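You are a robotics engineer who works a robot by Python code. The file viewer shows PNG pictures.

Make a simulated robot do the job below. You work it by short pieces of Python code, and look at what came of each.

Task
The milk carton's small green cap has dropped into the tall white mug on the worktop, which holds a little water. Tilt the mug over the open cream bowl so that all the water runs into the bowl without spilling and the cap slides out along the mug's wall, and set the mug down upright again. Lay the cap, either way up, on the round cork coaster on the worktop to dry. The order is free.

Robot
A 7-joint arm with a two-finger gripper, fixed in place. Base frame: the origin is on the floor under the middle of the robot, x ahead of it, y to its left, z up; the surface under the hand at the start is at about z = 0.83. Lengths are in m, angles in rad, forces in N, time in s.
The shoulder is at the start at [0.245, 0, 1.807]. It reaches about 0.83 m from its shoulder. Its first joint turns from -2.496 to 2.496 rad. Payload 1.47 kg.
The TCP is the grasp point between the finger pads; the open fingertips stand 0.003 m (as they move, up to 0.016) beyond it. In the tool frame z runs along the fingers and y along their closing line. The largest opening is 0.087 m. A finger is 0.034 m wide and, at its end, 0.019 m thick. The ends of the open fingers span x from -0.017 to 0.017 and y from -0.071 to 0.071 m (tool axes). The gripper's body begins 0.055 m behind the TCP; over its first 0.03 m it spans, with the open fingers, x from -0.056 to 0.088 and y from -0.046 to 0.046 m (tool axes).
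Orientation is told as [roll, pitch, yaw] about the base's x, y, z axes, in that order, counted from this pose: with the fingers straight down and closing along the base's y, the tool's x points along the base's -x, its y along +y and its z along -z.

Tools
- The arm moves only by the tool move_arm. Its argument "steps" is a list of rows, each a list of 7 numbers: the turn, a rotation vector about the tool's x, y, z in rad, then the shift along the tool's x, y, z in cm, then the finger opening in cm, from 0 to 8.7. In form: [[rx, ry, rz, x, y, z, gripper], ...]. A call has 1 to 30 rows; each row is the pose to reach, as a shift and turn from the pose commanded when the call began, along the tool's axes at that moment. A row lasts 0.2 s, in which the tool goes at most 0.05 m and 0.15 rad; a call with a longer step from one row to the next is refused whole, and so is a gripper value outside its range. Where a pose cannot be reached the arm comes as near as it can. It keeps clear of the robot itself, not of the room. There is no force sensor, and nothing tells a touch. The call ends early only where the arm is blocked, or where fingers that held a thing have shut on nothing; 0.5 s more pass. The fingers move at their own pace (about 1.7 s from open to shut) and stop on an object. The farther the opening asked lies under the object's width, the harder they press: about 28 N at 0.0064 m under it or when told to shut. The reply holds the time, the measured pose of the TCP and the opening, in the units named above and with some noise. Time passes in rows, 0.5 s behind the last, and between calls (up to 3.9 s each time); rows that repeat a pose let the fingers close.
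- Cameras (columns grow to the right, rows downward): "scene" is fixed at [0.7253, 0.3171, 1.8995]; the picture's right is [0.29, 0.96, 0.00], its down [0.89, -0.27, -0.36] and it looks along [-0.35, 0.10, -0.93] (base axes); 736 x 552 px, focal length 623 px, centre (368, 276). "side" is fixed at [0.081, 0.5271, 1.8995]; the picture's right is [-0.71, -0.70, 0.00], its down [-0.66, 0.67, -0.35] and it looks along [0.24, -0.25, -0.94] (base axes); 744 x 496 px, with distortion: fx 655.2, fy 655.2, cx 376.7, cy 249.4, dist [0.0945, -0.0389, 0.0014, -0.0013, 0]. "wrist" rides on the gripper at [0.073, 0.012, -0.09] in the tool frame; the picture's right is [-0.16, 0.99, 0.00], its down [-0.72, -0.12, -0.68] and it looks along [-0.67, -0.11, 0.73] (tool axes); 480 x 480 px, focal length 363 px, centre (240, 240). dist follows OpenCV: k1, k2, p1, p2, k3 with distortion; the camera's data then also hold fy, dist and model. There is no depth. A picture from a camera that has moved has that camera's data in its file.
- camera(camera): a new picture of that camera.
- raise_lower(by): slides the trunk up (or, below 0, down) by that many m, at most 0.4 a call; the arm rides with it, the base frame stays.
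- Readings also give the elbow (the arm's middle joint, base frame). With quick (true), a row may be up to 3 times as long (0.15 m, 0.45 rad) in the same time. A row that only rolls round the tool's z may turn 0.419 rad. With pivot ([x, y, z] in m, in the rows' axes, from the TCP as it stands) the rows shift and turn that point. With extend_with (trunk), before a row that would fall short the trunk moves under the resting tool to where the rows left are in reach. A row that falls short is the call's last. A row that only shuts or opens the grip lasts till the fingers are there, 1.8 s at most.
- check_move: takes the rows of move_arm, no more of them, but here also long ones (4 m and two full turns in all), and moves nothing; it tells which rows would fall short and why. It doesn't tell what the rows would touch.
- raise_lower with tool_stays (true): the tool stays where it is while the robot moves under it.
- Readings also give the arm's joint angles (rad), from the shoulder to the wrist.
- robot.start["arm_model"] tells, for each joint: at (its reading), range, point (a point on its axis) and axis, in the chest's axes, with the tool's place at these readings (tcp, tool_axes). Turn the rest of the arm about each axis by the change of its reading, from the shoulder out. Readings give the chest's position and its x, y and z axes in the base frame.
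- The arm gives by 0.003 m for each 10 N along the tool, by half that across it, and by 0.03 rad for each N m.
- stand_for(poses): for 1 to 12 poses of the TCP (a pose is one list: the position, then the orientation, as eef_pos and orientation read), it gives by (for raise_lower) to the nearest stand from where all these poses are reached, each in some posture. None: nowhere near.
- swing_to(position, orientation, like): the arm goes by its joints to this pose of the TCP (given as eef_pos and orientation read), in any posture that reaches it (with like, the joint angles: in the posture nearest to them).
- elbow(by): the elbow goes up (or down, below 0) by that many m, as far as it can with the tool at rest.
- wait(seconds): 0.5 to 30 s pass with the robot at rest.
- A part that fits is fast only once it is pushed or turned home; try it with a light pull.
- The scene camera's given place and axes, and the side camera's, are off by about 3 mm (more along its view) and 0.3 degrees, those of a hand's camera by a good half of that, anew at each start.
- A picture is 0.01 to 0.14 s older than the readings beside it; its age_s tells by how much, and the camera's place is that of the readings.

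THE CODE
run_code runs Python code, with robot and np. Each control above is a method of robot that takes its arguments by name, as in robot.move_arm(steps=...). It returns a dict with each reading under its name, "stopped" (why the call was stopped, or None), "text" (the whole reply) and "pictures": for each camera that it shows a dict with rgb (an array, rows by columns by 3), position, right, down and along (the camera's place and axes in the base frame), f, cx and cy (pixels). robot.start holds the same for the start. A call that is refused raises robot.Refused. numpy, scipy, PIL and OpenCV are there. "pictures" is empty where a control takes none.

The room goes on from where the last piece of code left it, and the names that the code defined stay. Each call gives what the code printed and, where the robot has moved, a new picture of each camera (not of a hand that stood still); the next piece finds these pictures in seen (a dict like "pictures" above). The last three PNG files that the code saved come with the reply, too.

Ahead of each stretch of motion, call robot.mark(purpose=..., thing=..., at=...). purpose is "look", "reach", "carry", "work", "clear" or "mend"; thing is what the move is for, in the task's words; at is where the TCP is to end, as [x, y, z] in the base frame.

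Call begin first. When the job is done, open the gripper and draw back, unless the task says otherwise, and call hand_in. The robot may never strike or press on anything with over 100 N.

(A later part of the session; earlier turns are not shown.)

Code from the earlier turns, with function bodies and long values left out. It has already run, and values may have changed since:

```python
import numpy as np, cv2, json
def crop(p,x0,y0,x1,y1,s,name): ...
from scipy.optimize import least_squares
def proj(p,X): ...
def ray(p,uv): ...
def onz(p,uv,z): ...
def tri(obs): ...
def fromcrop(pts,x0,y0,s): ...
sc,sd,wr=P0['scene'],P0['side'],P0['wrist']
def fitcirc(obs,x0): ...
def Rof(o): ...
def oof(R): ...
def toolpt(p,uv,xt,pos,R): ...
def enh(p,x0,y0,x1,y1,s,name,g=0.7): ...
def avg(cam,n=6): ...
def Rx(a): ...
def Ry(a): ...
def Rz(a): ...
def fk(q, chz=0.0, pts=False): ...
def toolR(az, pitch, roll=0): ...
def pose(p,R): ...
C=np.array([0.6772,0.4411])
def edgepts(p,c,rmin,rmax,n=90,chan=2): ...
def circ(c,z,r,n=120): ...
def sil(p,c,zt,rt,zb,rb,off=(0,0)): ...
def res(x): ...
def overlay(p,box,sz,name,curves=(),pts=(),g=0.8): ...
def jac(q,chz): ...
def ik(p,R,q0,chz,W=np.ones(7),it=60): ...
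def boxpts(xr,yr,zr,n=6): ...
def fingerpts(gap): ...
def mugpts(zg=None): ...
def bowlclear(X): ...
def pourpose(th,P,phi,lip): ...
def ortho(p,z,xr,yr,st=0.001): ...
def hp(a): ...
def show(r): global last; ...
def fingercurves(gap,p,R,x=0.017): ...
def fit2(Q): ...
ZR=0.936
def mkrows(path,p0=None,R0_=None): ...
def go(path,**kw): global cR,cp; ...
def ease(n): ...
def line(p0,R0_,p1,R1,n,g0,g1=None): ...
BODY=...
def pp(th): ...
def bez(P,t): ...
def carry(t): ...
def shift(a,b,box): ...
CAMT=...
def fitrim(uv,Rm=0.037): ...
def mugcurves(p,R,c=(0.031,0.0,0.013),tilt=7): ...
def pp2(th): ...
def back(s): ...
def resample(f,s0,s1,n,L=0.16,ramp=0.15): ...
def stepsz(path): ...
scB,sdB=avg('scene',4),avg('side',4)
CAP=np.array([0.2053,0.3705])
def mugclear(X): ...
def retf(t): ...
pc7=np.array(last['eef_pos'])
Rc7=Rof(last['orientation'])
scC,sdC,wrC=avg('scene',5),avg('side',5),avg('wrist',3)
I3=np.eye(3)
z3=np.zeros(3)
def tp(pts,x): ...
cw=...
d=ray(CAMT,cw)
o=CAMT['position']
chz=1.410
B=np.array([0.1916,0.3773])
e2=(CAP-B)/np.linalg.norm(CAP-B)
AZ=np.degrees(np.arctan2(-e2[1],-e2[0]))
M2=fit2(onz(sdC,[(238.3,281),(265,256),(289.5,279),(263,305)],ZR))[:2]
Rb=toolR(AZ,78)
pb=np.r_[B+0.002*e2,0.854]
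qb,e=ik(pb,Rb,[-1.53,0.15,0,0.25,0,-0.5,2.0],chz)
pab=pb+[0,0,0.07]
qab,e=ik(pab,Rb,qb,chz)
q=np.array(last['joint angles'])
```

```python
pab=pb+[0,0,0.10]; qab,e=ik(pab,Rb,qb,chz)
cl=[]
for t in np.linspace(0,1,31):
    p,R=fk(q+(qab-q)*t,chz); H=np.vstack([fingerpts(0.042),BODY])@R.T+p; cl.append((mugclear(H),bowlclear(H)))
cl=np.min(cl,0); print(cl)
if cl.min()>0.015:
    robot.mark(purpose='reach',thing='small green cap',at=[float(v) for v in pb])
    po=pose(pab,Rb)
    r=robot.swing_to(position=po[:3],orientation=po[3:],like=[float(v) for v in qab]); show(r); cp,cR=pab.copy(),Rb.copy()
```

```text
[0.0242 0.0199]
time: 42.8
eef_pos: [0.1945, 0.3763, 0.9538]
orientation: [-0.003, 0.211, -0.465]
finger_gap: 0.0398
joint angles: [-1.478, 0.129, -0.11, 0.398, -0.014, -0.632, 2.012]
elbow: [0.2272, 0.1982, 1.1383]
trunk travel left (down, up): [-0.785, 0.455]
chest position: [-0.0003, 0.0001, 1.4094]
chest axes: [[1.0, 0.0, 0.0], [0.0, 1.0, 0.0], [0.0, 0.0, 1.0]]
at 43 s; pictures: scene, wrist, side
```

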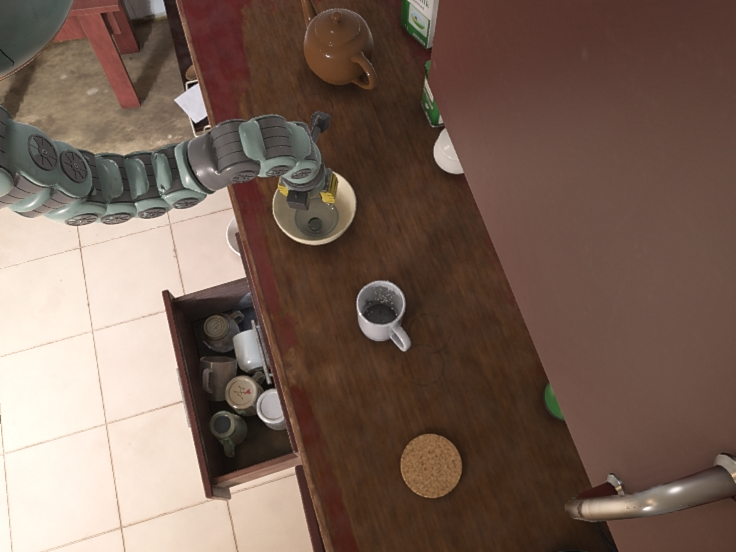

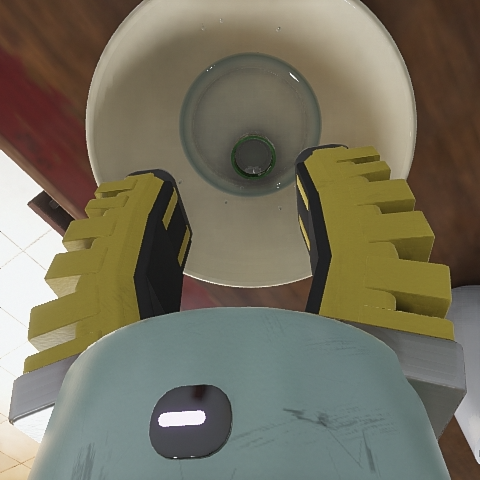

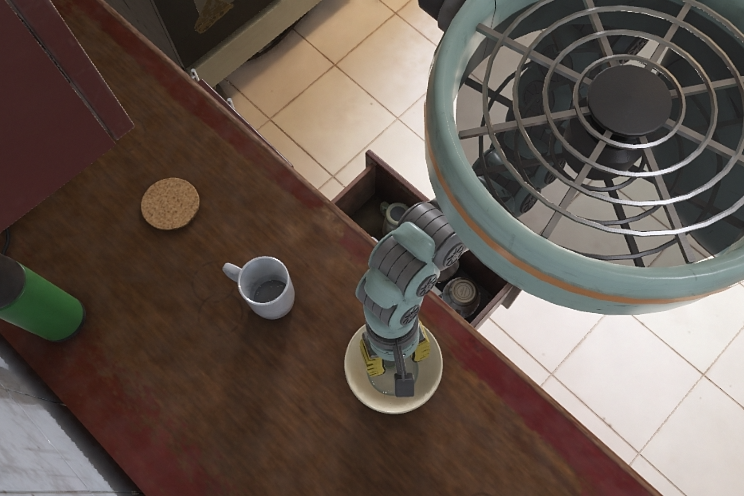

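```python
def fixw(p,R):
    p=dict(p); p['position']=p['position']-0.0021*R[:,1]; return p
P8=dict(seen); w8=fixw(seen['wrist'],Rb); pc8=np.array(last['eef_pos'])
overlay(w8,(165,40,335,210),6,'a.png',[circ(CAP,0.849,0.014),circ(B,0.847,0.0416)])
overlay(w8,(60,0,440,310),3,'b.png',[circ(B,0.9,0.0735)])
overlay(w8,(220,122,290,192),14,'c.png',g=0.6)
```

```text
at 43 s; pictures: a.png, b.png, c.png
```

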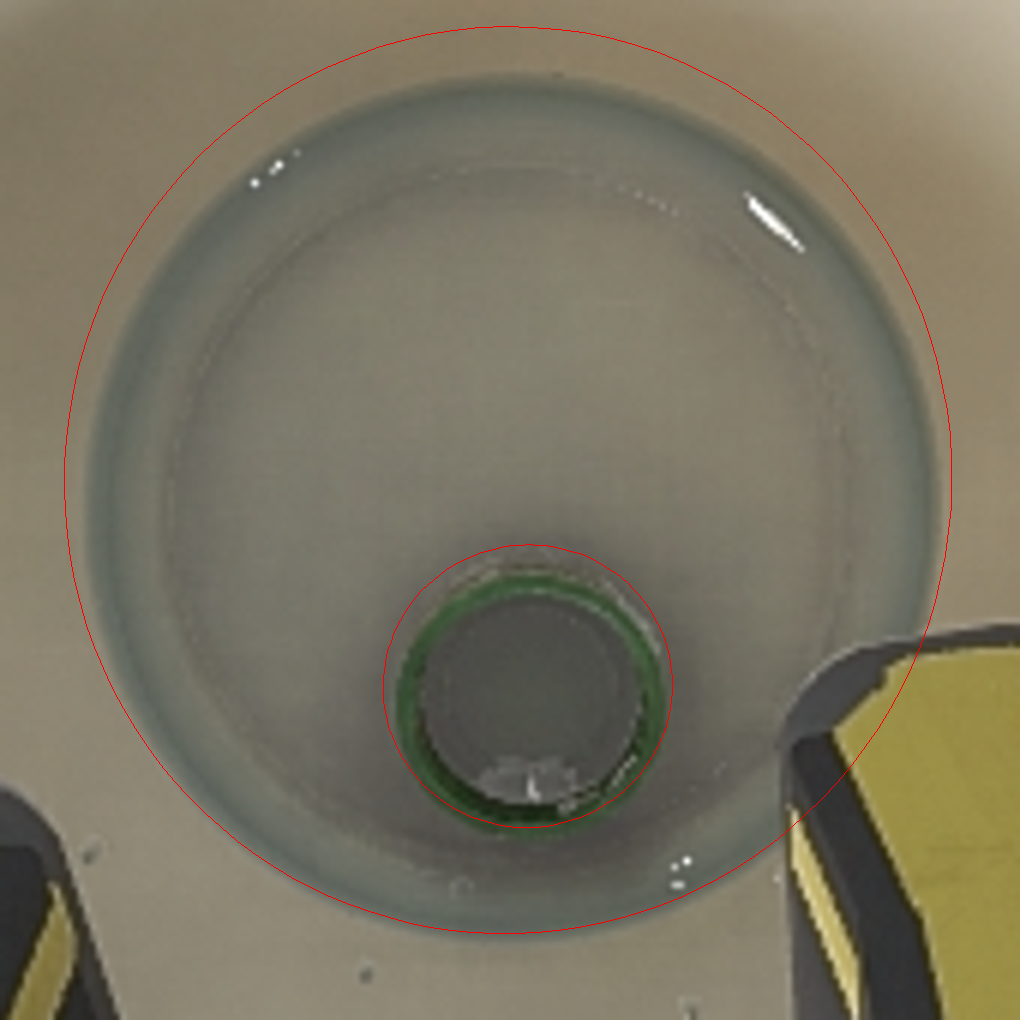

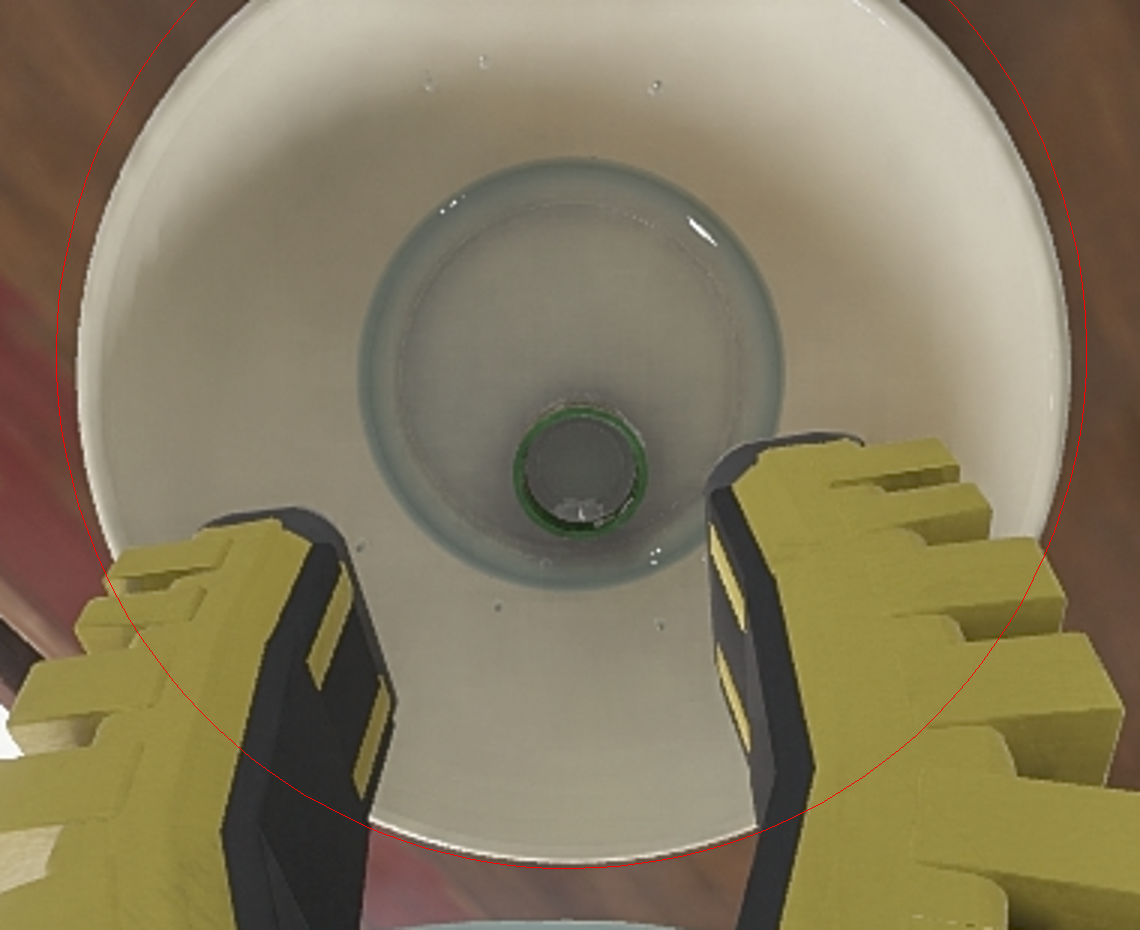

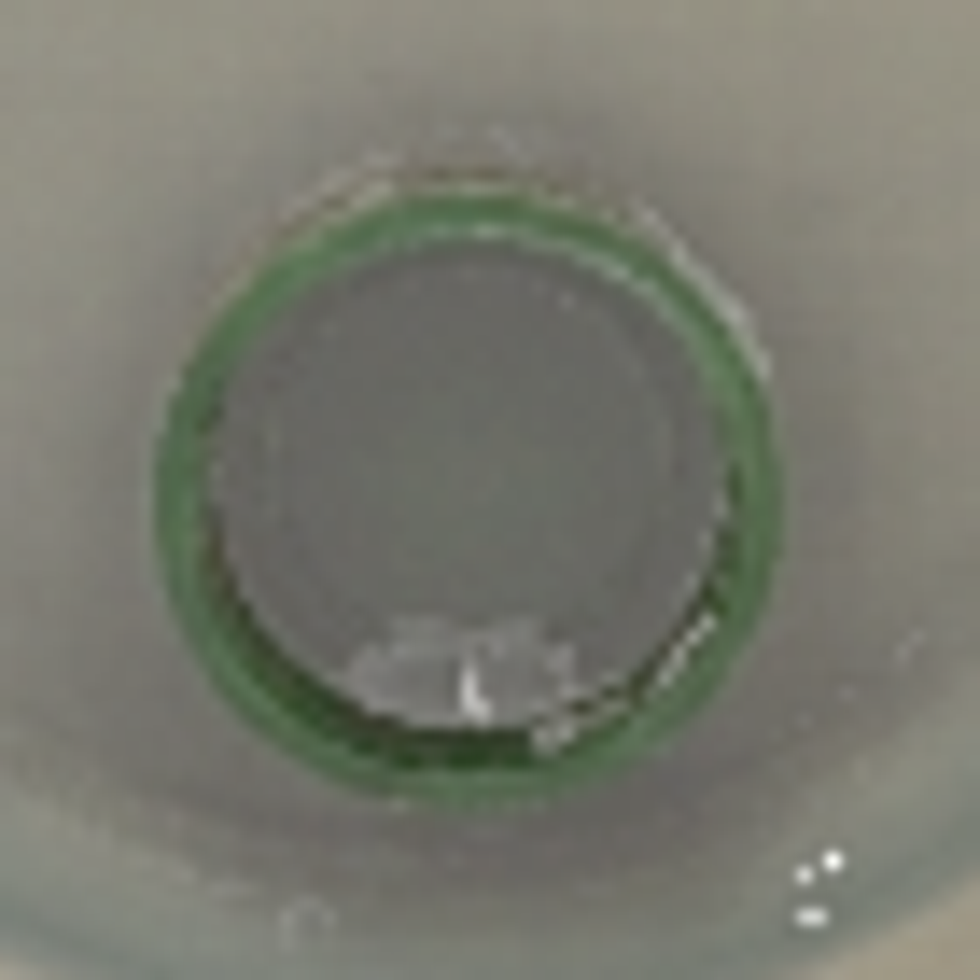

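```python
p1=pb+np.r_[0.001*e2,0.028]
path=[(p,R,3.4) for p,R,g in line(cp,cR,p1,Rb,7,3.4)]
r=go(path)
P9={'wrist':robot.camera(camera='wrist')['pictures']['wrist']}; w9=fixw(P9['wrist'],Rb); pc9=np.array(last['eef_pos'])
overlay(w9,(120,50,380,310),4,'a.png',[circ(CAP,0.849,0.014),circ(B,0.847,0.0416)])
```

```text
time: 44.5
eef_pos: [0.1951, 0.3743, 0.8816]
orientation: [-0.004, 0.211, -0.465]
finger_gap: 0.0356
joint angles: [-1.431, 0.141, -0.108, 0.29, -0.002, -0.503, 1.977]
elbow: [0.2292, 0.1961, 1.1198]
joints allow a turn about the tool's z of: [1.047, -5.061]
trunk travel left (down, up): [-0.785, 0.455]
chest position: [-0.0003, 0.0001, 1.4094]
chest axes: [[1.0, 0.0, 0.0], [0.0, 1.0, -0.0001], [0.0, 0.0001, 1.0]]
err [ 0.0008 -0.0017 -0.0004] [-0.0028  0.0031 -0.0034] stopped None
at 45 s; pictures: scene, wrist, side, a.png
```

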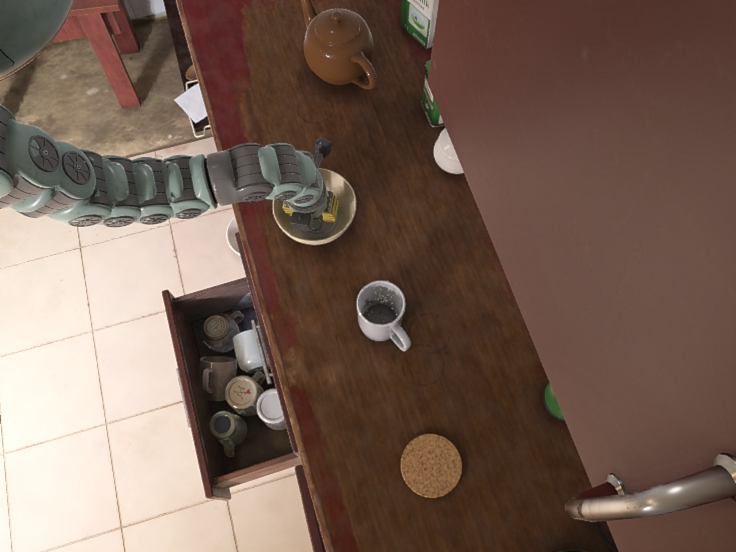

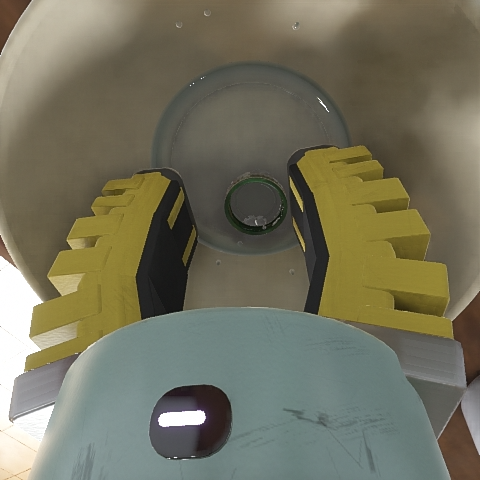

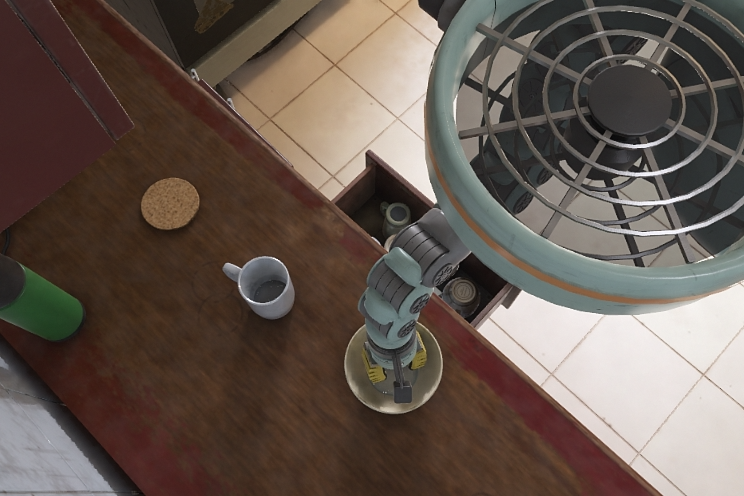

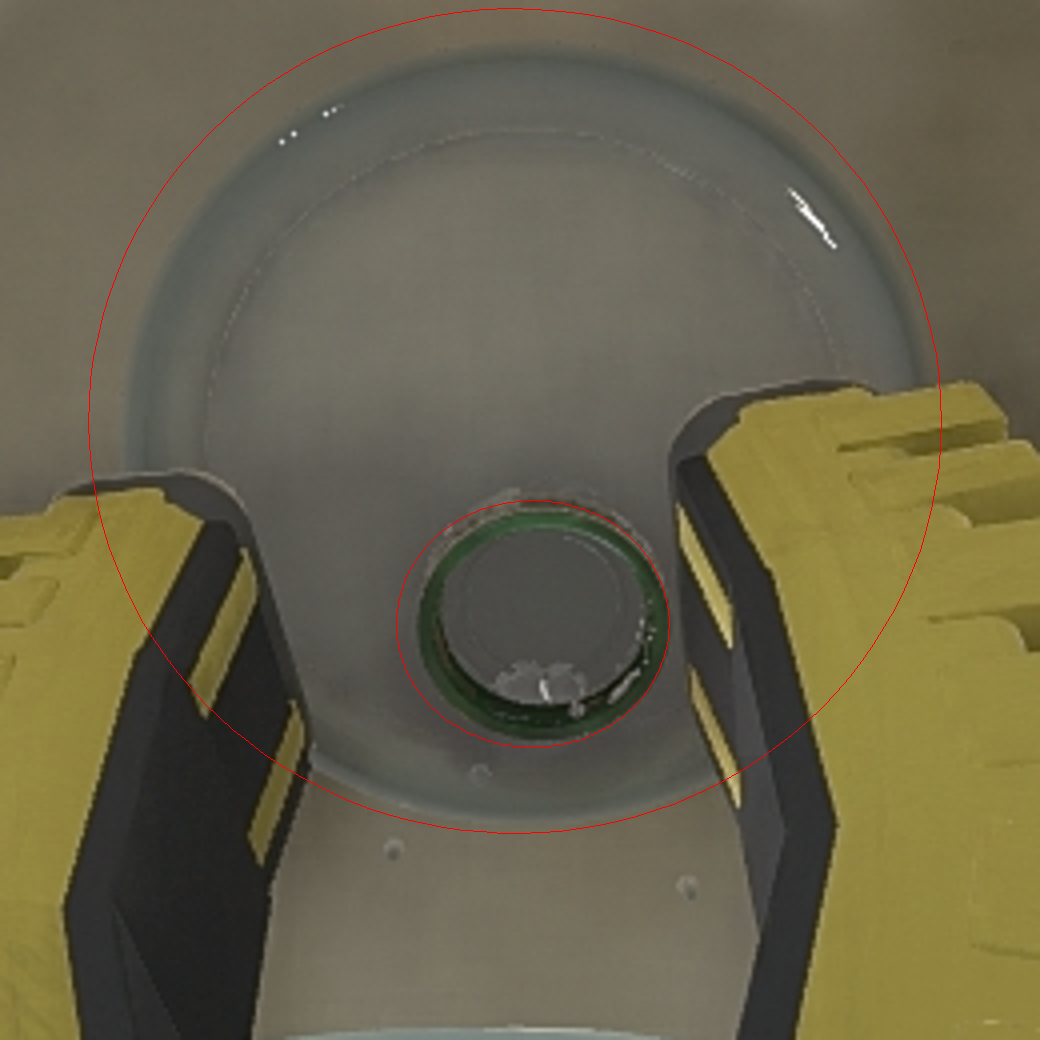

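```python
cap8=fromcrop([(154,500),(200,345),(300,243),(470,193),(620,232),(735,335),(783,500),(740,655),(630,765),(470,812),(310,768),(198,660)],220,122,14)
cap9=fromcrop([(417,622),(435,567),(485,523),(540,511),(600,524),(650,567),(669,622),(655,677),(605,725),(545,740),(485,727),(435,682)],120,50,4)
wat8=fromcrop([(84,505),(140,293),(300,128),(512,72),(725,130),(882,290),(940,505),(140,720),(300,885),(510,940),(700,895)],165,40,6)
wat9=fromcrop([(124,440),(180,240),(330,95),(525,44),(720,92),(868,230),(922,370),(330,778),(420,810),(530,822),(640,805),(720,775)],120,50,4)
fl8=fromcrop([(168,505),(215,340),(437,177),(512,168),(625,187),(675,212),(795,315),(848,505)],165,40,6)
fl9=fromcrop([(205,430),(222,340),(280,235),(395,158),(530,130),(660,160),(700,180),(800,280),(837,360)],120,50,4)
for n,a,b in (('cap',cap8,cap9),('water',wat8,wat9),('floor',fl8,fl9)):
    x,e=fitcirc([(w8,a),(w9,b)],[.2,.37,.85,.02]); print(n,x,round(e,5))
    for z in (0.835,0.84,0.845,0.85): print('   ',z,fit2(onz(w8,a,z)),fit2(onz(w9,b,z)))
for a,b in [(fromcrop((367,975),165,40,6),fromcrop((393,849),120,50,4)),(fromcrop((660,624),60,0,3),fromcrop((688,887),120,50,4)),(fromcrop((656,87),60,0,3),(296,26)),(fromcrop((484,62),60,0,3),(208,13)),(fromcrop((430,85),60,0,3),(179.5,25))]:
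    X,e=tri([(w8,a),(w9,b)]); print(X,np.linalg.norm(X[:2]-B),e)
print(w8['position'],w9['position'],pc8,pc9)
print(fk(np.array(last['joint angles']),1.4094)[0])
```

```text
cap [0.2107 0.3677 0.8368 0.014 ] 0.0003
    0.835 [0.211  0.367  0.0141] [0.2116 0.3675 0.0143]
    0.84 [0.2097 0.3679 0.0137] [0.2096 0.3689 0.0138]
    0.845 [0.2083 0.3689 0.0134] [0.2076 0.3702 0.0133]
    0.85 [0.2069 0.3698 0.0131] [0.2056 0.3716 0.0128]
water [0.1957 0.3752 0.8369 0.0423] 0.00028
    0.835 [0.196  0.3746 0.0426] [0.1964 0.3751 0.0429]
    0.84 [0.195  0.3753 0.0416] [0.1949 0.3762 0.0415]
    0.845 [0.194  0.3761 0.0407] [0.1935 0.3773 0.04  ]
    0.85 [0.1929 0.3769 0.0397] [0.192  0.3784 0.0386]
floor [0.1969 0.3743 0.828  0.0354] 0.0005
    0.835 [0.1953 0.3749 0.034 ] [0.1952 0.3761 0.0341]
    0.84 [0.1943 0.3757 0.0332] [0.1937 0.3772 0.033 ]
    0.845 [0.1933 0.3765 0.0324] [0.1923 0.3782 0.0319]
    0.85 [0.1923 0.3772 0.0317] [0.1908 0.3793 0.0307]
[0.2256 0.3353 0.8354] 0.0540612083968618 [array([0.4, 0. ]), array([-0.5, -0.1])]
[0.2461 0.3644 0.8426] 0.056045567155443995 [array([ 0.7, -0.1]), array([-1. ,  0.2])]
[0.1586 0.4156 0.8801] 0.05056078070925447 [array([-0.1, -0.8]), array([0.1, 1.2])]
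[0.1399 0.3952 0.8304] 0.0546916797298812 [array([ 0.5, -1.3]), array([-0.7,  1.9])]
[0.1375 0.3857 0.8373] 0.054743143122695695 [array([ 0.1, -1. ]), array([-0.1,  1.5])]
[0.1509 0.4087 1.0559] [0.152  0.408  0.9842] [0.1945 0.3763 0.9538] [0.1951 0.3743 0.8816]
[0.1947 0.375  0.8829]
at 45 s; pictures: none, as the robot has not moved
```

```python
CAMC=dict(CAMT); CAMC['position']=CAMT['position']+[0,-0.0021,0]-0.003*CAMT['along']
def camw(p,R): return dict(position=p+R@CAMC['position'],right=R@CAMC['right'],down=R@CAMC['down'],along=R@CAMC['along'],f=363.4,cx=240.,cy=240.)
cw9=camw(cp,cR)
capf=fit2(onz(cw9,cap9,0.848)); watf=fit2(onz(cw9,wat9,0.8455)); print(capf,watf)
ey=Rb[:2,1]
print('cap rel',(capf[:2]-cp[:2])@e2,(capf[:2]-cp[:2])@ey,'bowl rel',(watf[:2]-cp[:2])@e2,(watf[:2]-cp[:2])@ey)
pk=np.r_[capf[:2]-0.012*e2,0.8545]; print(pk,pk-cp)
path=[(np.r_[cp[:2]+(pk[:2]-cp[:2])*k,z],Rb,2.9) for k,z in ((0.4,0.879),(0.8,0.873),(1,0.867),(1,0.862),(1,0.8585),(1,0.856),(1,0.8545))]
r=go(path)
w10=robot.camera(camera='wrist')['pictures']['wrist']
overlay(w10,(120,90,380,330),4,'a.png',g=0.6)
```

```text
[0.2071 0.3736 0.0134] [0.1936 0.3801 0.0409]
cap rel 0.012552212323172477 0.0035333671573302776 bowl rel -0.002411808547059168 0.0033624990094456037
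[0.1964 0.3789 0.8545] [ 0.0021  0.0029 -0.0275]
time: 46.2
eef_pos: [0.1954, 0.378, 0.8594]
orientation: [-0.001, 0.209, -0.466]
finger_gap: 0.0291
joint angles: [-1.412, 0.166, -0.106, 0.227, 0.007, -0.443, 1.97]
elbow: [0.2381, 0.2021, 1.1178]
joints allow a turn about the tool's z of: [1.047, -4.887]
trunk travel left (down, up): [-0.785, 0.455]
chest position: [-0.0001, 0.0002, 1.4096]
chest axes: [[1.0, 0.0, 0.0004], [0.0, 1.0, 0.0003], [-0.0004, -0.0003, 1.0]]
err [-0.001  -0.0009  0.0049] [-0.0011  0.     -0.0051] stopped None
at 46 s; pictures: scene, wrist, side, a.png
```

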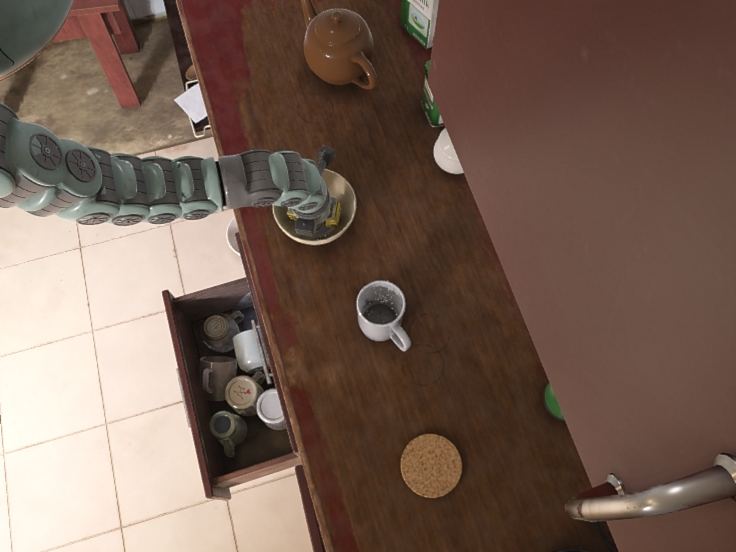

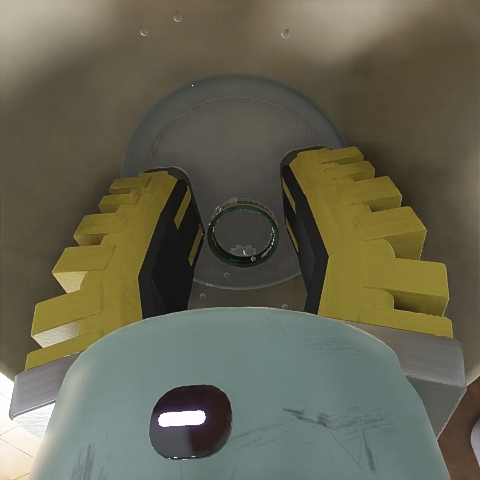

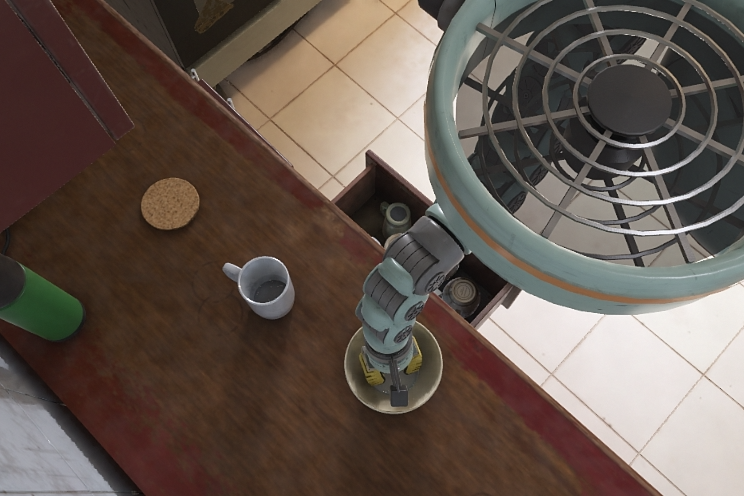

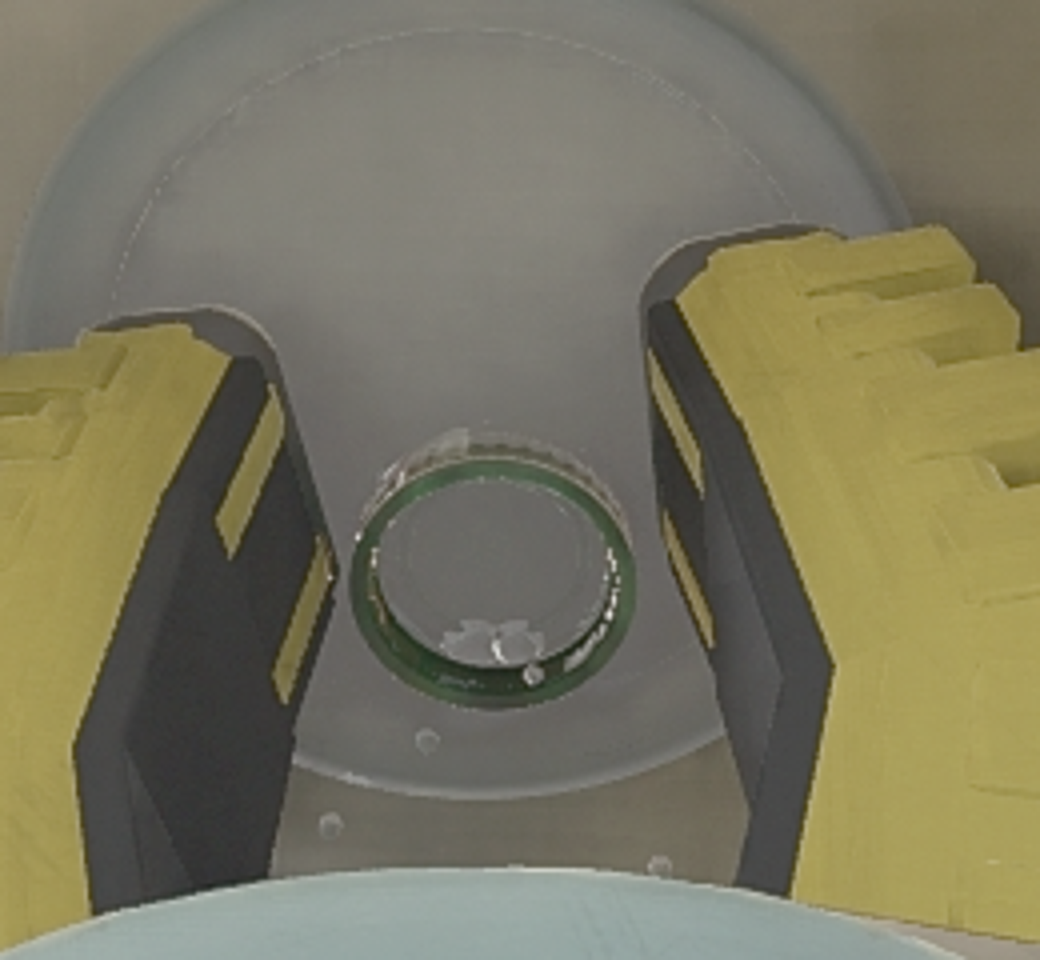

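```python
P10=dict(seen); pc10=np.array(last['eef_pos']); Rc10=Rof(last['orientation']); print(fk(np.array(last['joint angles']),1.4096)[0])
cw10=camw(pc10,Rc10)
cap10=fromcrop([(351,585),(372,520),(430,473),(495,459),(560,474),(614,520),(636,585),(615,648),(560,695),(492,711),(425,695),(372,648)],120,90,4)
wat10=fromcrop([(6,320),(45,185),(130,68),(222,0),(700,0),(810,85),(912,222),(295,762),(390,790),(480,798),(600,783),(722,735)],120,90,4)
fl10=fromcrop([(117,290),(150,200),(240,103),(350,47),(470,29),(570,40),(670,78),(740,135),(795,218)],120,90,4)
for z in (0.844,0.846,0.848,0.85): print(z,'cap',fit2(onz(cw10,cap10,z)),'water',fit2(onz(cw10,wat10,z-0.0025)),'floor',fit2(onz(cw10,fl10,z-0.012)))
for x in (-0.013,-0.015,-0.017):
    Q=toolpt(CAMC,fromcrop([(338,575),(660,535),(330,590),(668,560)],120,90,4),x,z3,I3); W=Q@Rc10.T+pc10; print(x,Q,W)
print(toolpt(CAMC,fromcrop([(232,358),(255,360),(270,345),(210,306),(80,335),(677,300),(650,308),(641,295),(690,240),(848,238),(940,226),(975,270)],120,90,4),0.016,z3,I3))
scD,sdD=avg('scene',4),avg('side',4)
overlay(scD,(262,140,372,255),9,'a.png',[circ(B,0.9,0.075)],g=0.6);overlay(sdD,(335,305,455,425),8,'b.png',[circ(B,0.9,0.075)],g=0.6)
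overlay(avg('wrist',4),(170,180,320,300),7,'c.png',g=0.5)
```

```text
[0.1958 0.3801 0.8596]
0.844 cap [0.2087 0.3693 0.0139] water [0.1949 0.376  0.0427] floor [0.1961 0.3752 0.0359]
0.846 cap [0.2077 0.37   0.0137] water [0.1942 0.3766 0.042 ] floor [0.1954 0.3757 0.0354]
0.848 cap [0.2068 0.3707 0.0134] water [0.1935 0.3772 0.0413] floor [0.1948 0.3763 0.0348]
0.85 cap [0.2059 0.3715 0.0132] water [0.1928 0.3778 0.0406] floor [0.1941 0.3769 0.0343]
-0.013 [[-0.013  -0.0158  0.0104]
 [-0.013   0.0147  0.0106]
 [-0.013  -0.0164  0.0084]
 [-0.013   0.0151  0.007 ]] [[0.1977 0.3592 0.8465]
 [0.2114 0.3864 0.8463]
 [0.1978 0.3584 0.8485]
 [0.2122 0.3864 0.8498]]
-0.015 [[-0.015  -0.0164  0.0127]
 [-0.015   0.0147  0.0129]
 [-0.015  -0.017   0.0107]
 [-0.015   0.0151  0.0093]] [[0.1988 0.3579 0.8439]
 [0.2127 0.3858 0.8436]
 [0.1989 0.3572 0.8459]
 [0.2136 0.3858 0.8472]]
-0.017 [[-0.017  -0.017   0.015 ]
 [-0.017   0.0148  0.0152]
 [-0.017  -0.0177  0.0129]
 [-0.017   0.0152  0.0115]] [[0.1998 0.3567 0.8412]
 [0.2141 0.3851 0.841 ]
 [0.1999 0.3559 0.8432]
 [0.215  0.3852 0.8446]]
[[ 0.016  -0.0172  0.0041]
 [ 0.016  -0.0152  0.0033]
 [ 0.016  -0.0142  0.0052]
 [ 0.016  -0.0201  0.0125]
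 [ 0.016  -0.031   0.0108]
 [ 0.016   0.0175  0.0036]
 [ 0.016   0.0154  0.003 ]
 [ 0.016   0.0149  0.005 ]
 [ 0.016   0.0193  0.0122]
 [ 0.016   0.0312  0.0091]
 [ 0.016   0.0381  0.009 ]
 [ 0.016   0.039   0.0022]]
at 46 s; pictures: a.png, b.png, c.png
```

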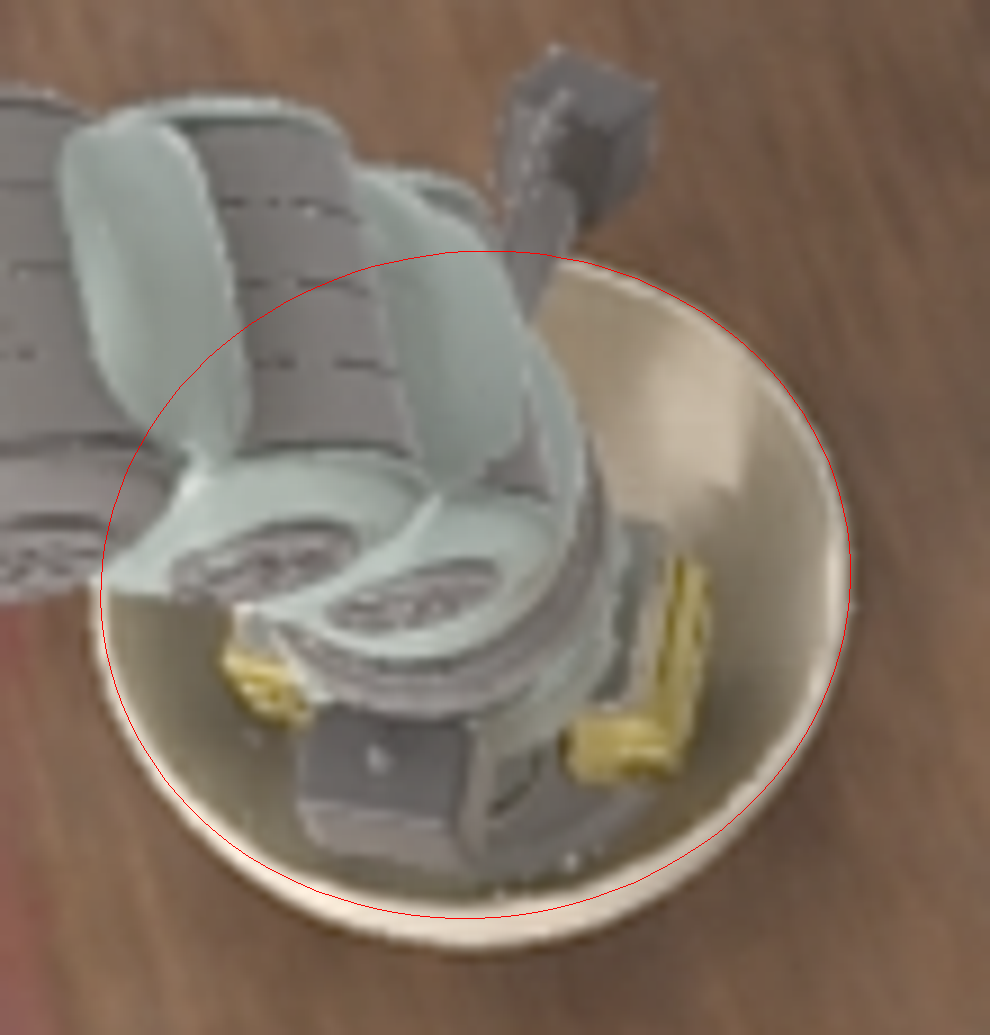

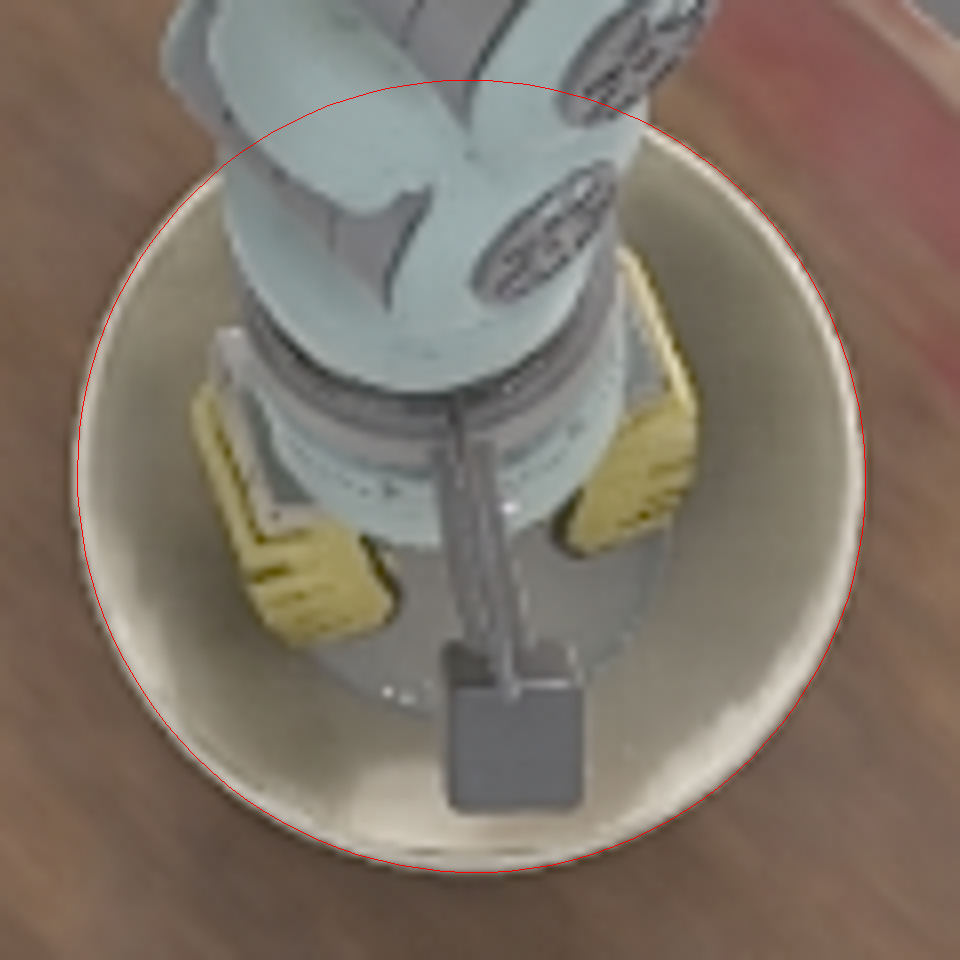

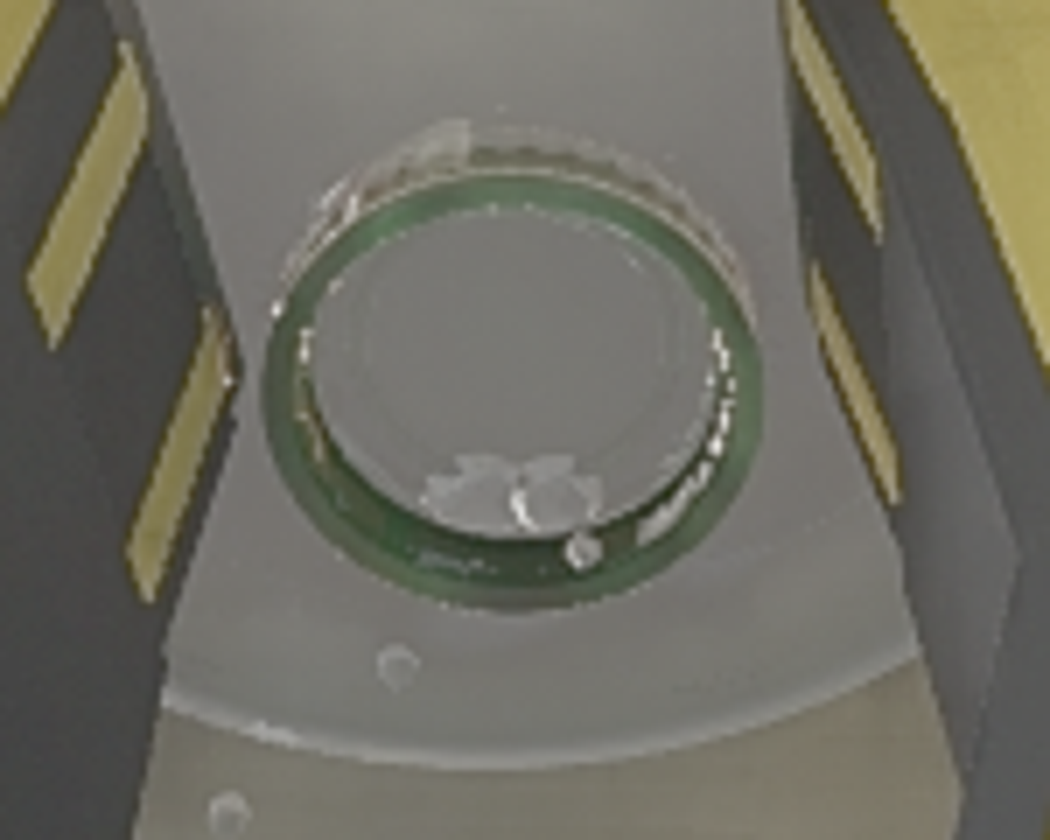

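```python
r=go([(cp,cR,2.0)])
w11=avg('wrist',3)
overlay(w11,(170,160,320,300),7,'a.png',g=0.5)
```

```text
time: 46.9
eef_pos: [0.197, 0.381, 0.8584]
orientation: [0.012, 0.21, -0.455]
finger_gap: 0.0215
joint angles: [-1.415, 0.166, -0.105, 0.225, 0.002, -0.44, 1.965]
elbow: [0.2366, 0.204, 1.1204]
joints allow a turn about the tool's z of: [1.047, -4.887]
trunk travel left (down, up): [-0.785, 0.455]
chest position: [-0.0001, 0.0005, 1.4094]
chest axes: [[1.0, 0.0, 0.0004], [0.0, 1.0, 0.0009], [-0.0004, -0.0009, 1.0]]
err [0.0006 0.0021 0.0039] [ 0.0108 -0.0047  0.0032] stopped None
at 47 s; pictures: scene, wrist, side, a.png
```

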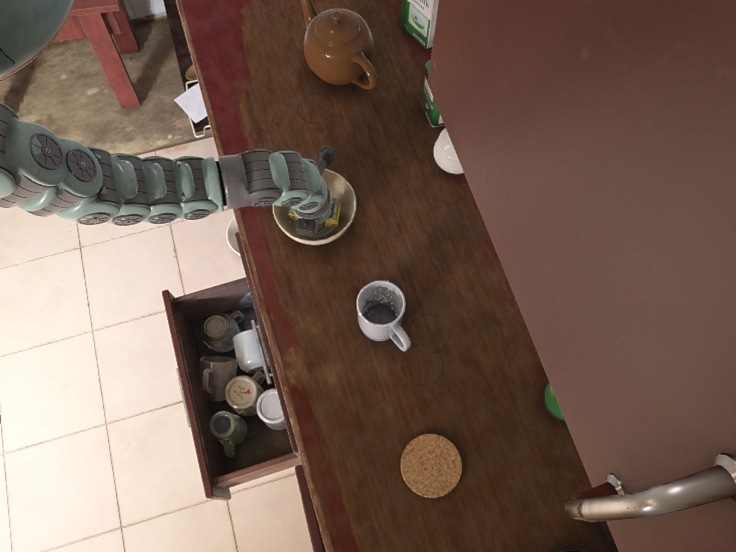

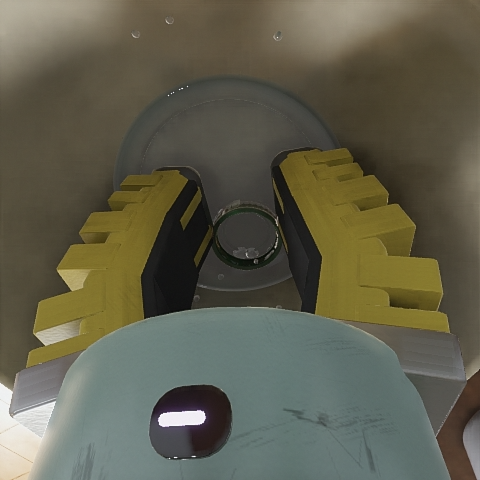

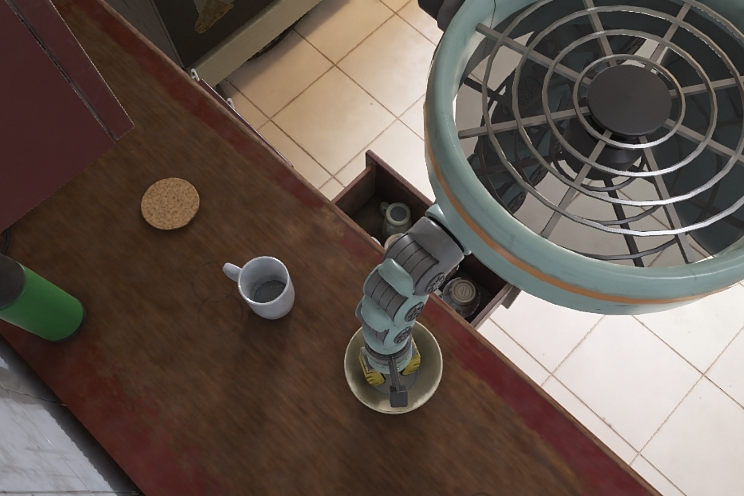

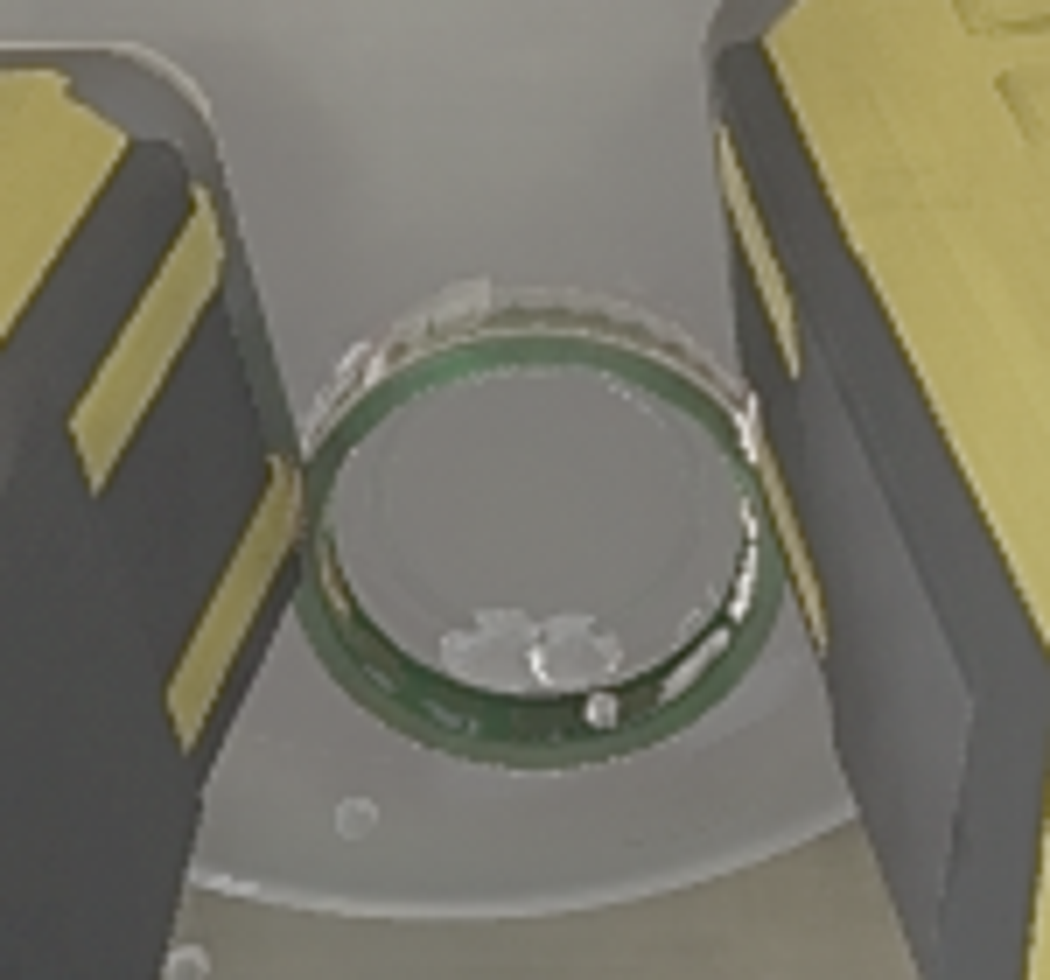

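```python
pgrip=np.array(last['eef_pos'])
robot.mark(purpose='carry',thing='small green cap',at=[float(C[0]),float(C[1]),0.858])
path=[(cp,cR,1.7)]+[(cp+[0,0,h],cR,1.7) for h in (0.002,0.005,0.010,0.017,0.024,0.028)]
r=go(path)
w12=avg('wrist',3)
overlay(w12,(170,160,320,300),7,'a.png',g=0.5)
```

```text
time: 49.2
eef_pos: [0.1972, 0.3786, 0.8817]
orientation: [0.0, 0.212, -0.459]
finger_gap: 0.0194
joint angles: [-1.415, 0.15, -0.115, 0.278, -0.012, -0.494, 1.967]
elbow: [0.2302, 0.2006, 1.1203]
joints allow a turn about the tool's z of: [1.047, -5.061]
trunk travel left (down, up): [-0.785, 0.455]
chest position: [-0.0003, 0.0001, 1.4094]
chest axes: [[1.0, 0.0, 0.0], [0.0, 1.0, 0.0001], [0.0, -0.0001, 1.0]]
err [ 0.0008 -0.0003 -0.0008] [0.0011 0.0023 0.0017] stopped None
at 49 s; pictures: scene, wrist, side, a.png
```

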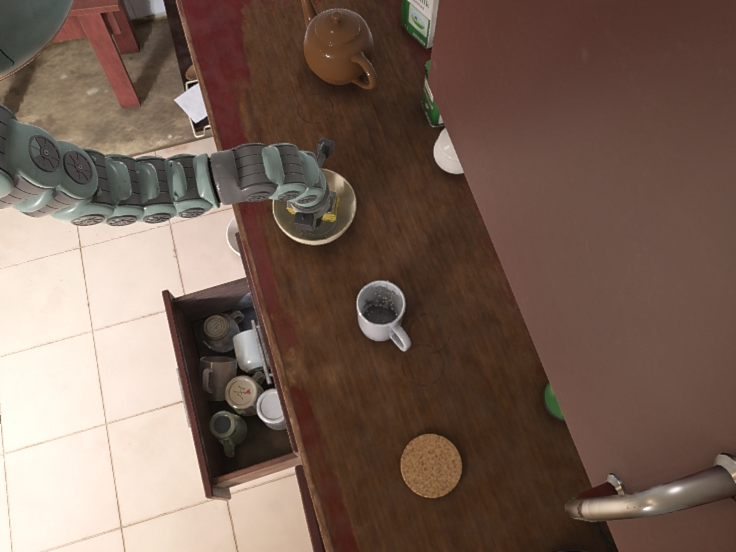

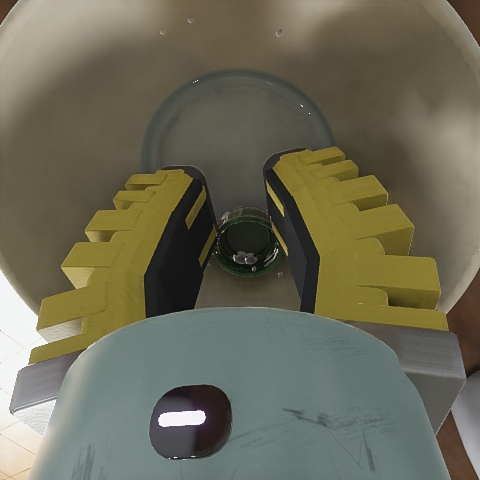

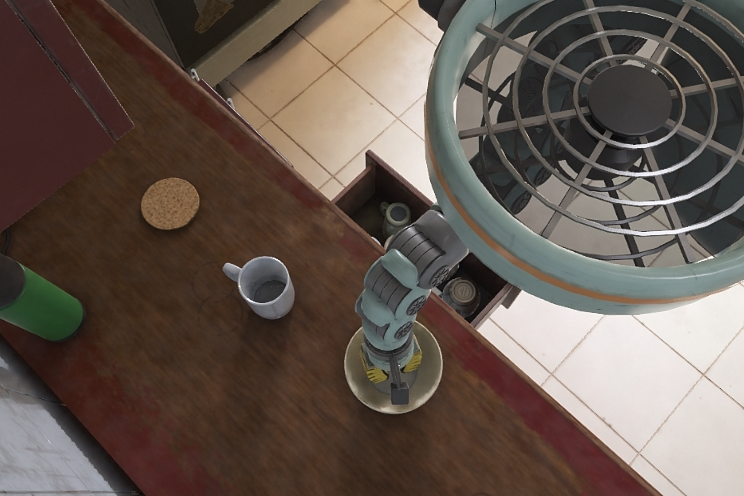

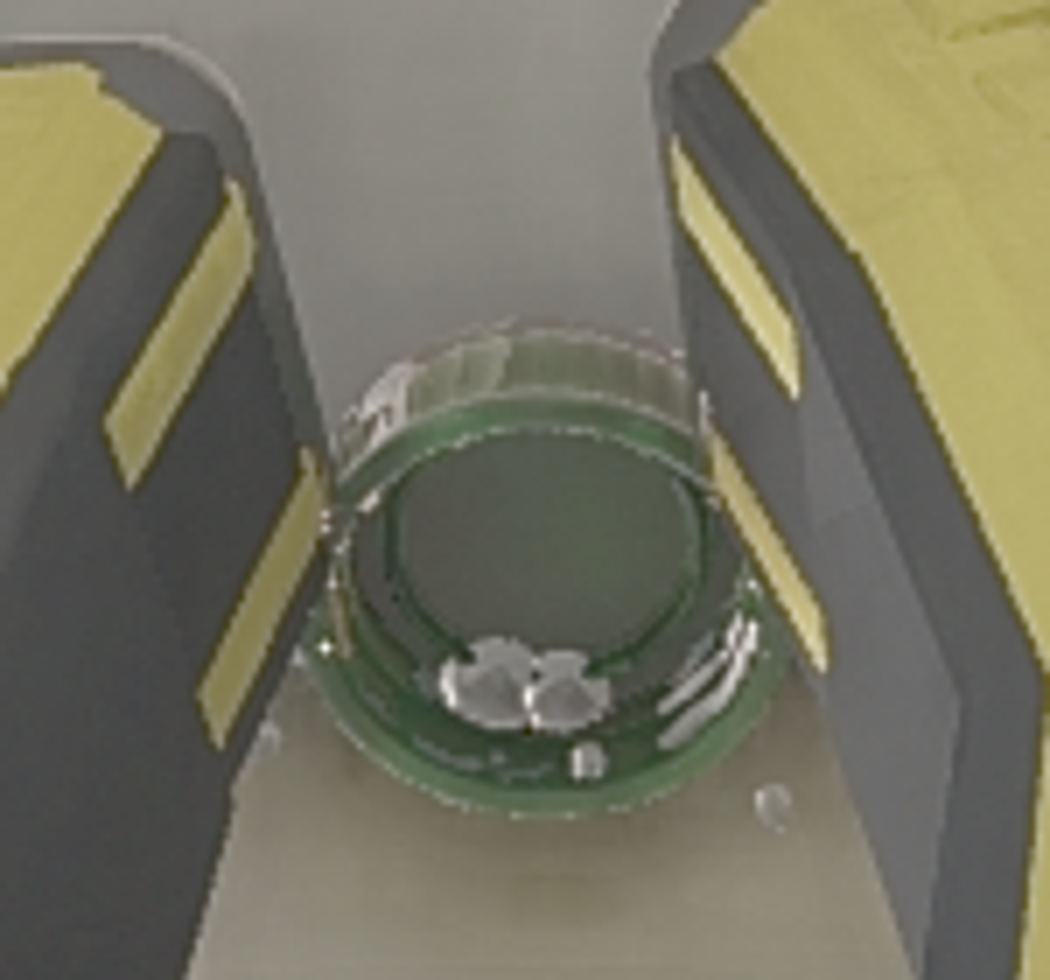

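```python
def subshift(a,b,box):
    x0,y0,x1,y1=box; ga=cv2.cvtColor(a['rgb'],cv2.COLOR_RGB2GRAY); gb=cv2.cvtColor(b['rgb'],cv2.COLOR_RGB2GRAY)
    ta=cv2.resize(ga[y0:y1,x0:x1],None,fx=8,fy=8,interpolation=cv2.INTER_CUBIC); tb=cv2.resize(gb[y0-15:y1+15,x0-15:x1+15],None,fx=8,fy=8,interpolation=cv2.INTER_CUBIC)
    m=cv2.matchTemplate(tb,ta,cv2.TM_CCOEFF_NORMED); j=np.unravel_index(m.argmax(),m.shape); return j[1]/8-15,j[0]/8-15,round(float(m.max()),2)
r=robot.wait(seconds=1.5); show(r)
w13=avg('wrist',3); print(subshift(w12,w13,(224,203,268,282)))
overlay(w13,(170,160,320,300),7,'a.png',g=0.5)
```

```text
time: 50.7
eef_pos: [0.1974, 0.3785, 0.8815]
orientation: [0.0, 0.212, -0.461]
finger_gap: 0.0194
joint angles: [-1.414, 0.15, -0.115, 0.278, -0.012, -0.494, 1.967]
elbow: [0.2351, 0.1998, 1.1218]
trunk travel left (down, up): [-0.785, 0.455]
chest position: [-0.0003, 0.0001, 1.4094]
chest axes: [[1.0, 0.0, 0.0], [0.0, 1.0, 0.0], [0.0, 0.0, 1.0]]
(np.float64(0.0), np.float64(0.0), 0.98)
at 51 s; pictures: scene, wrist, side, a.png
```

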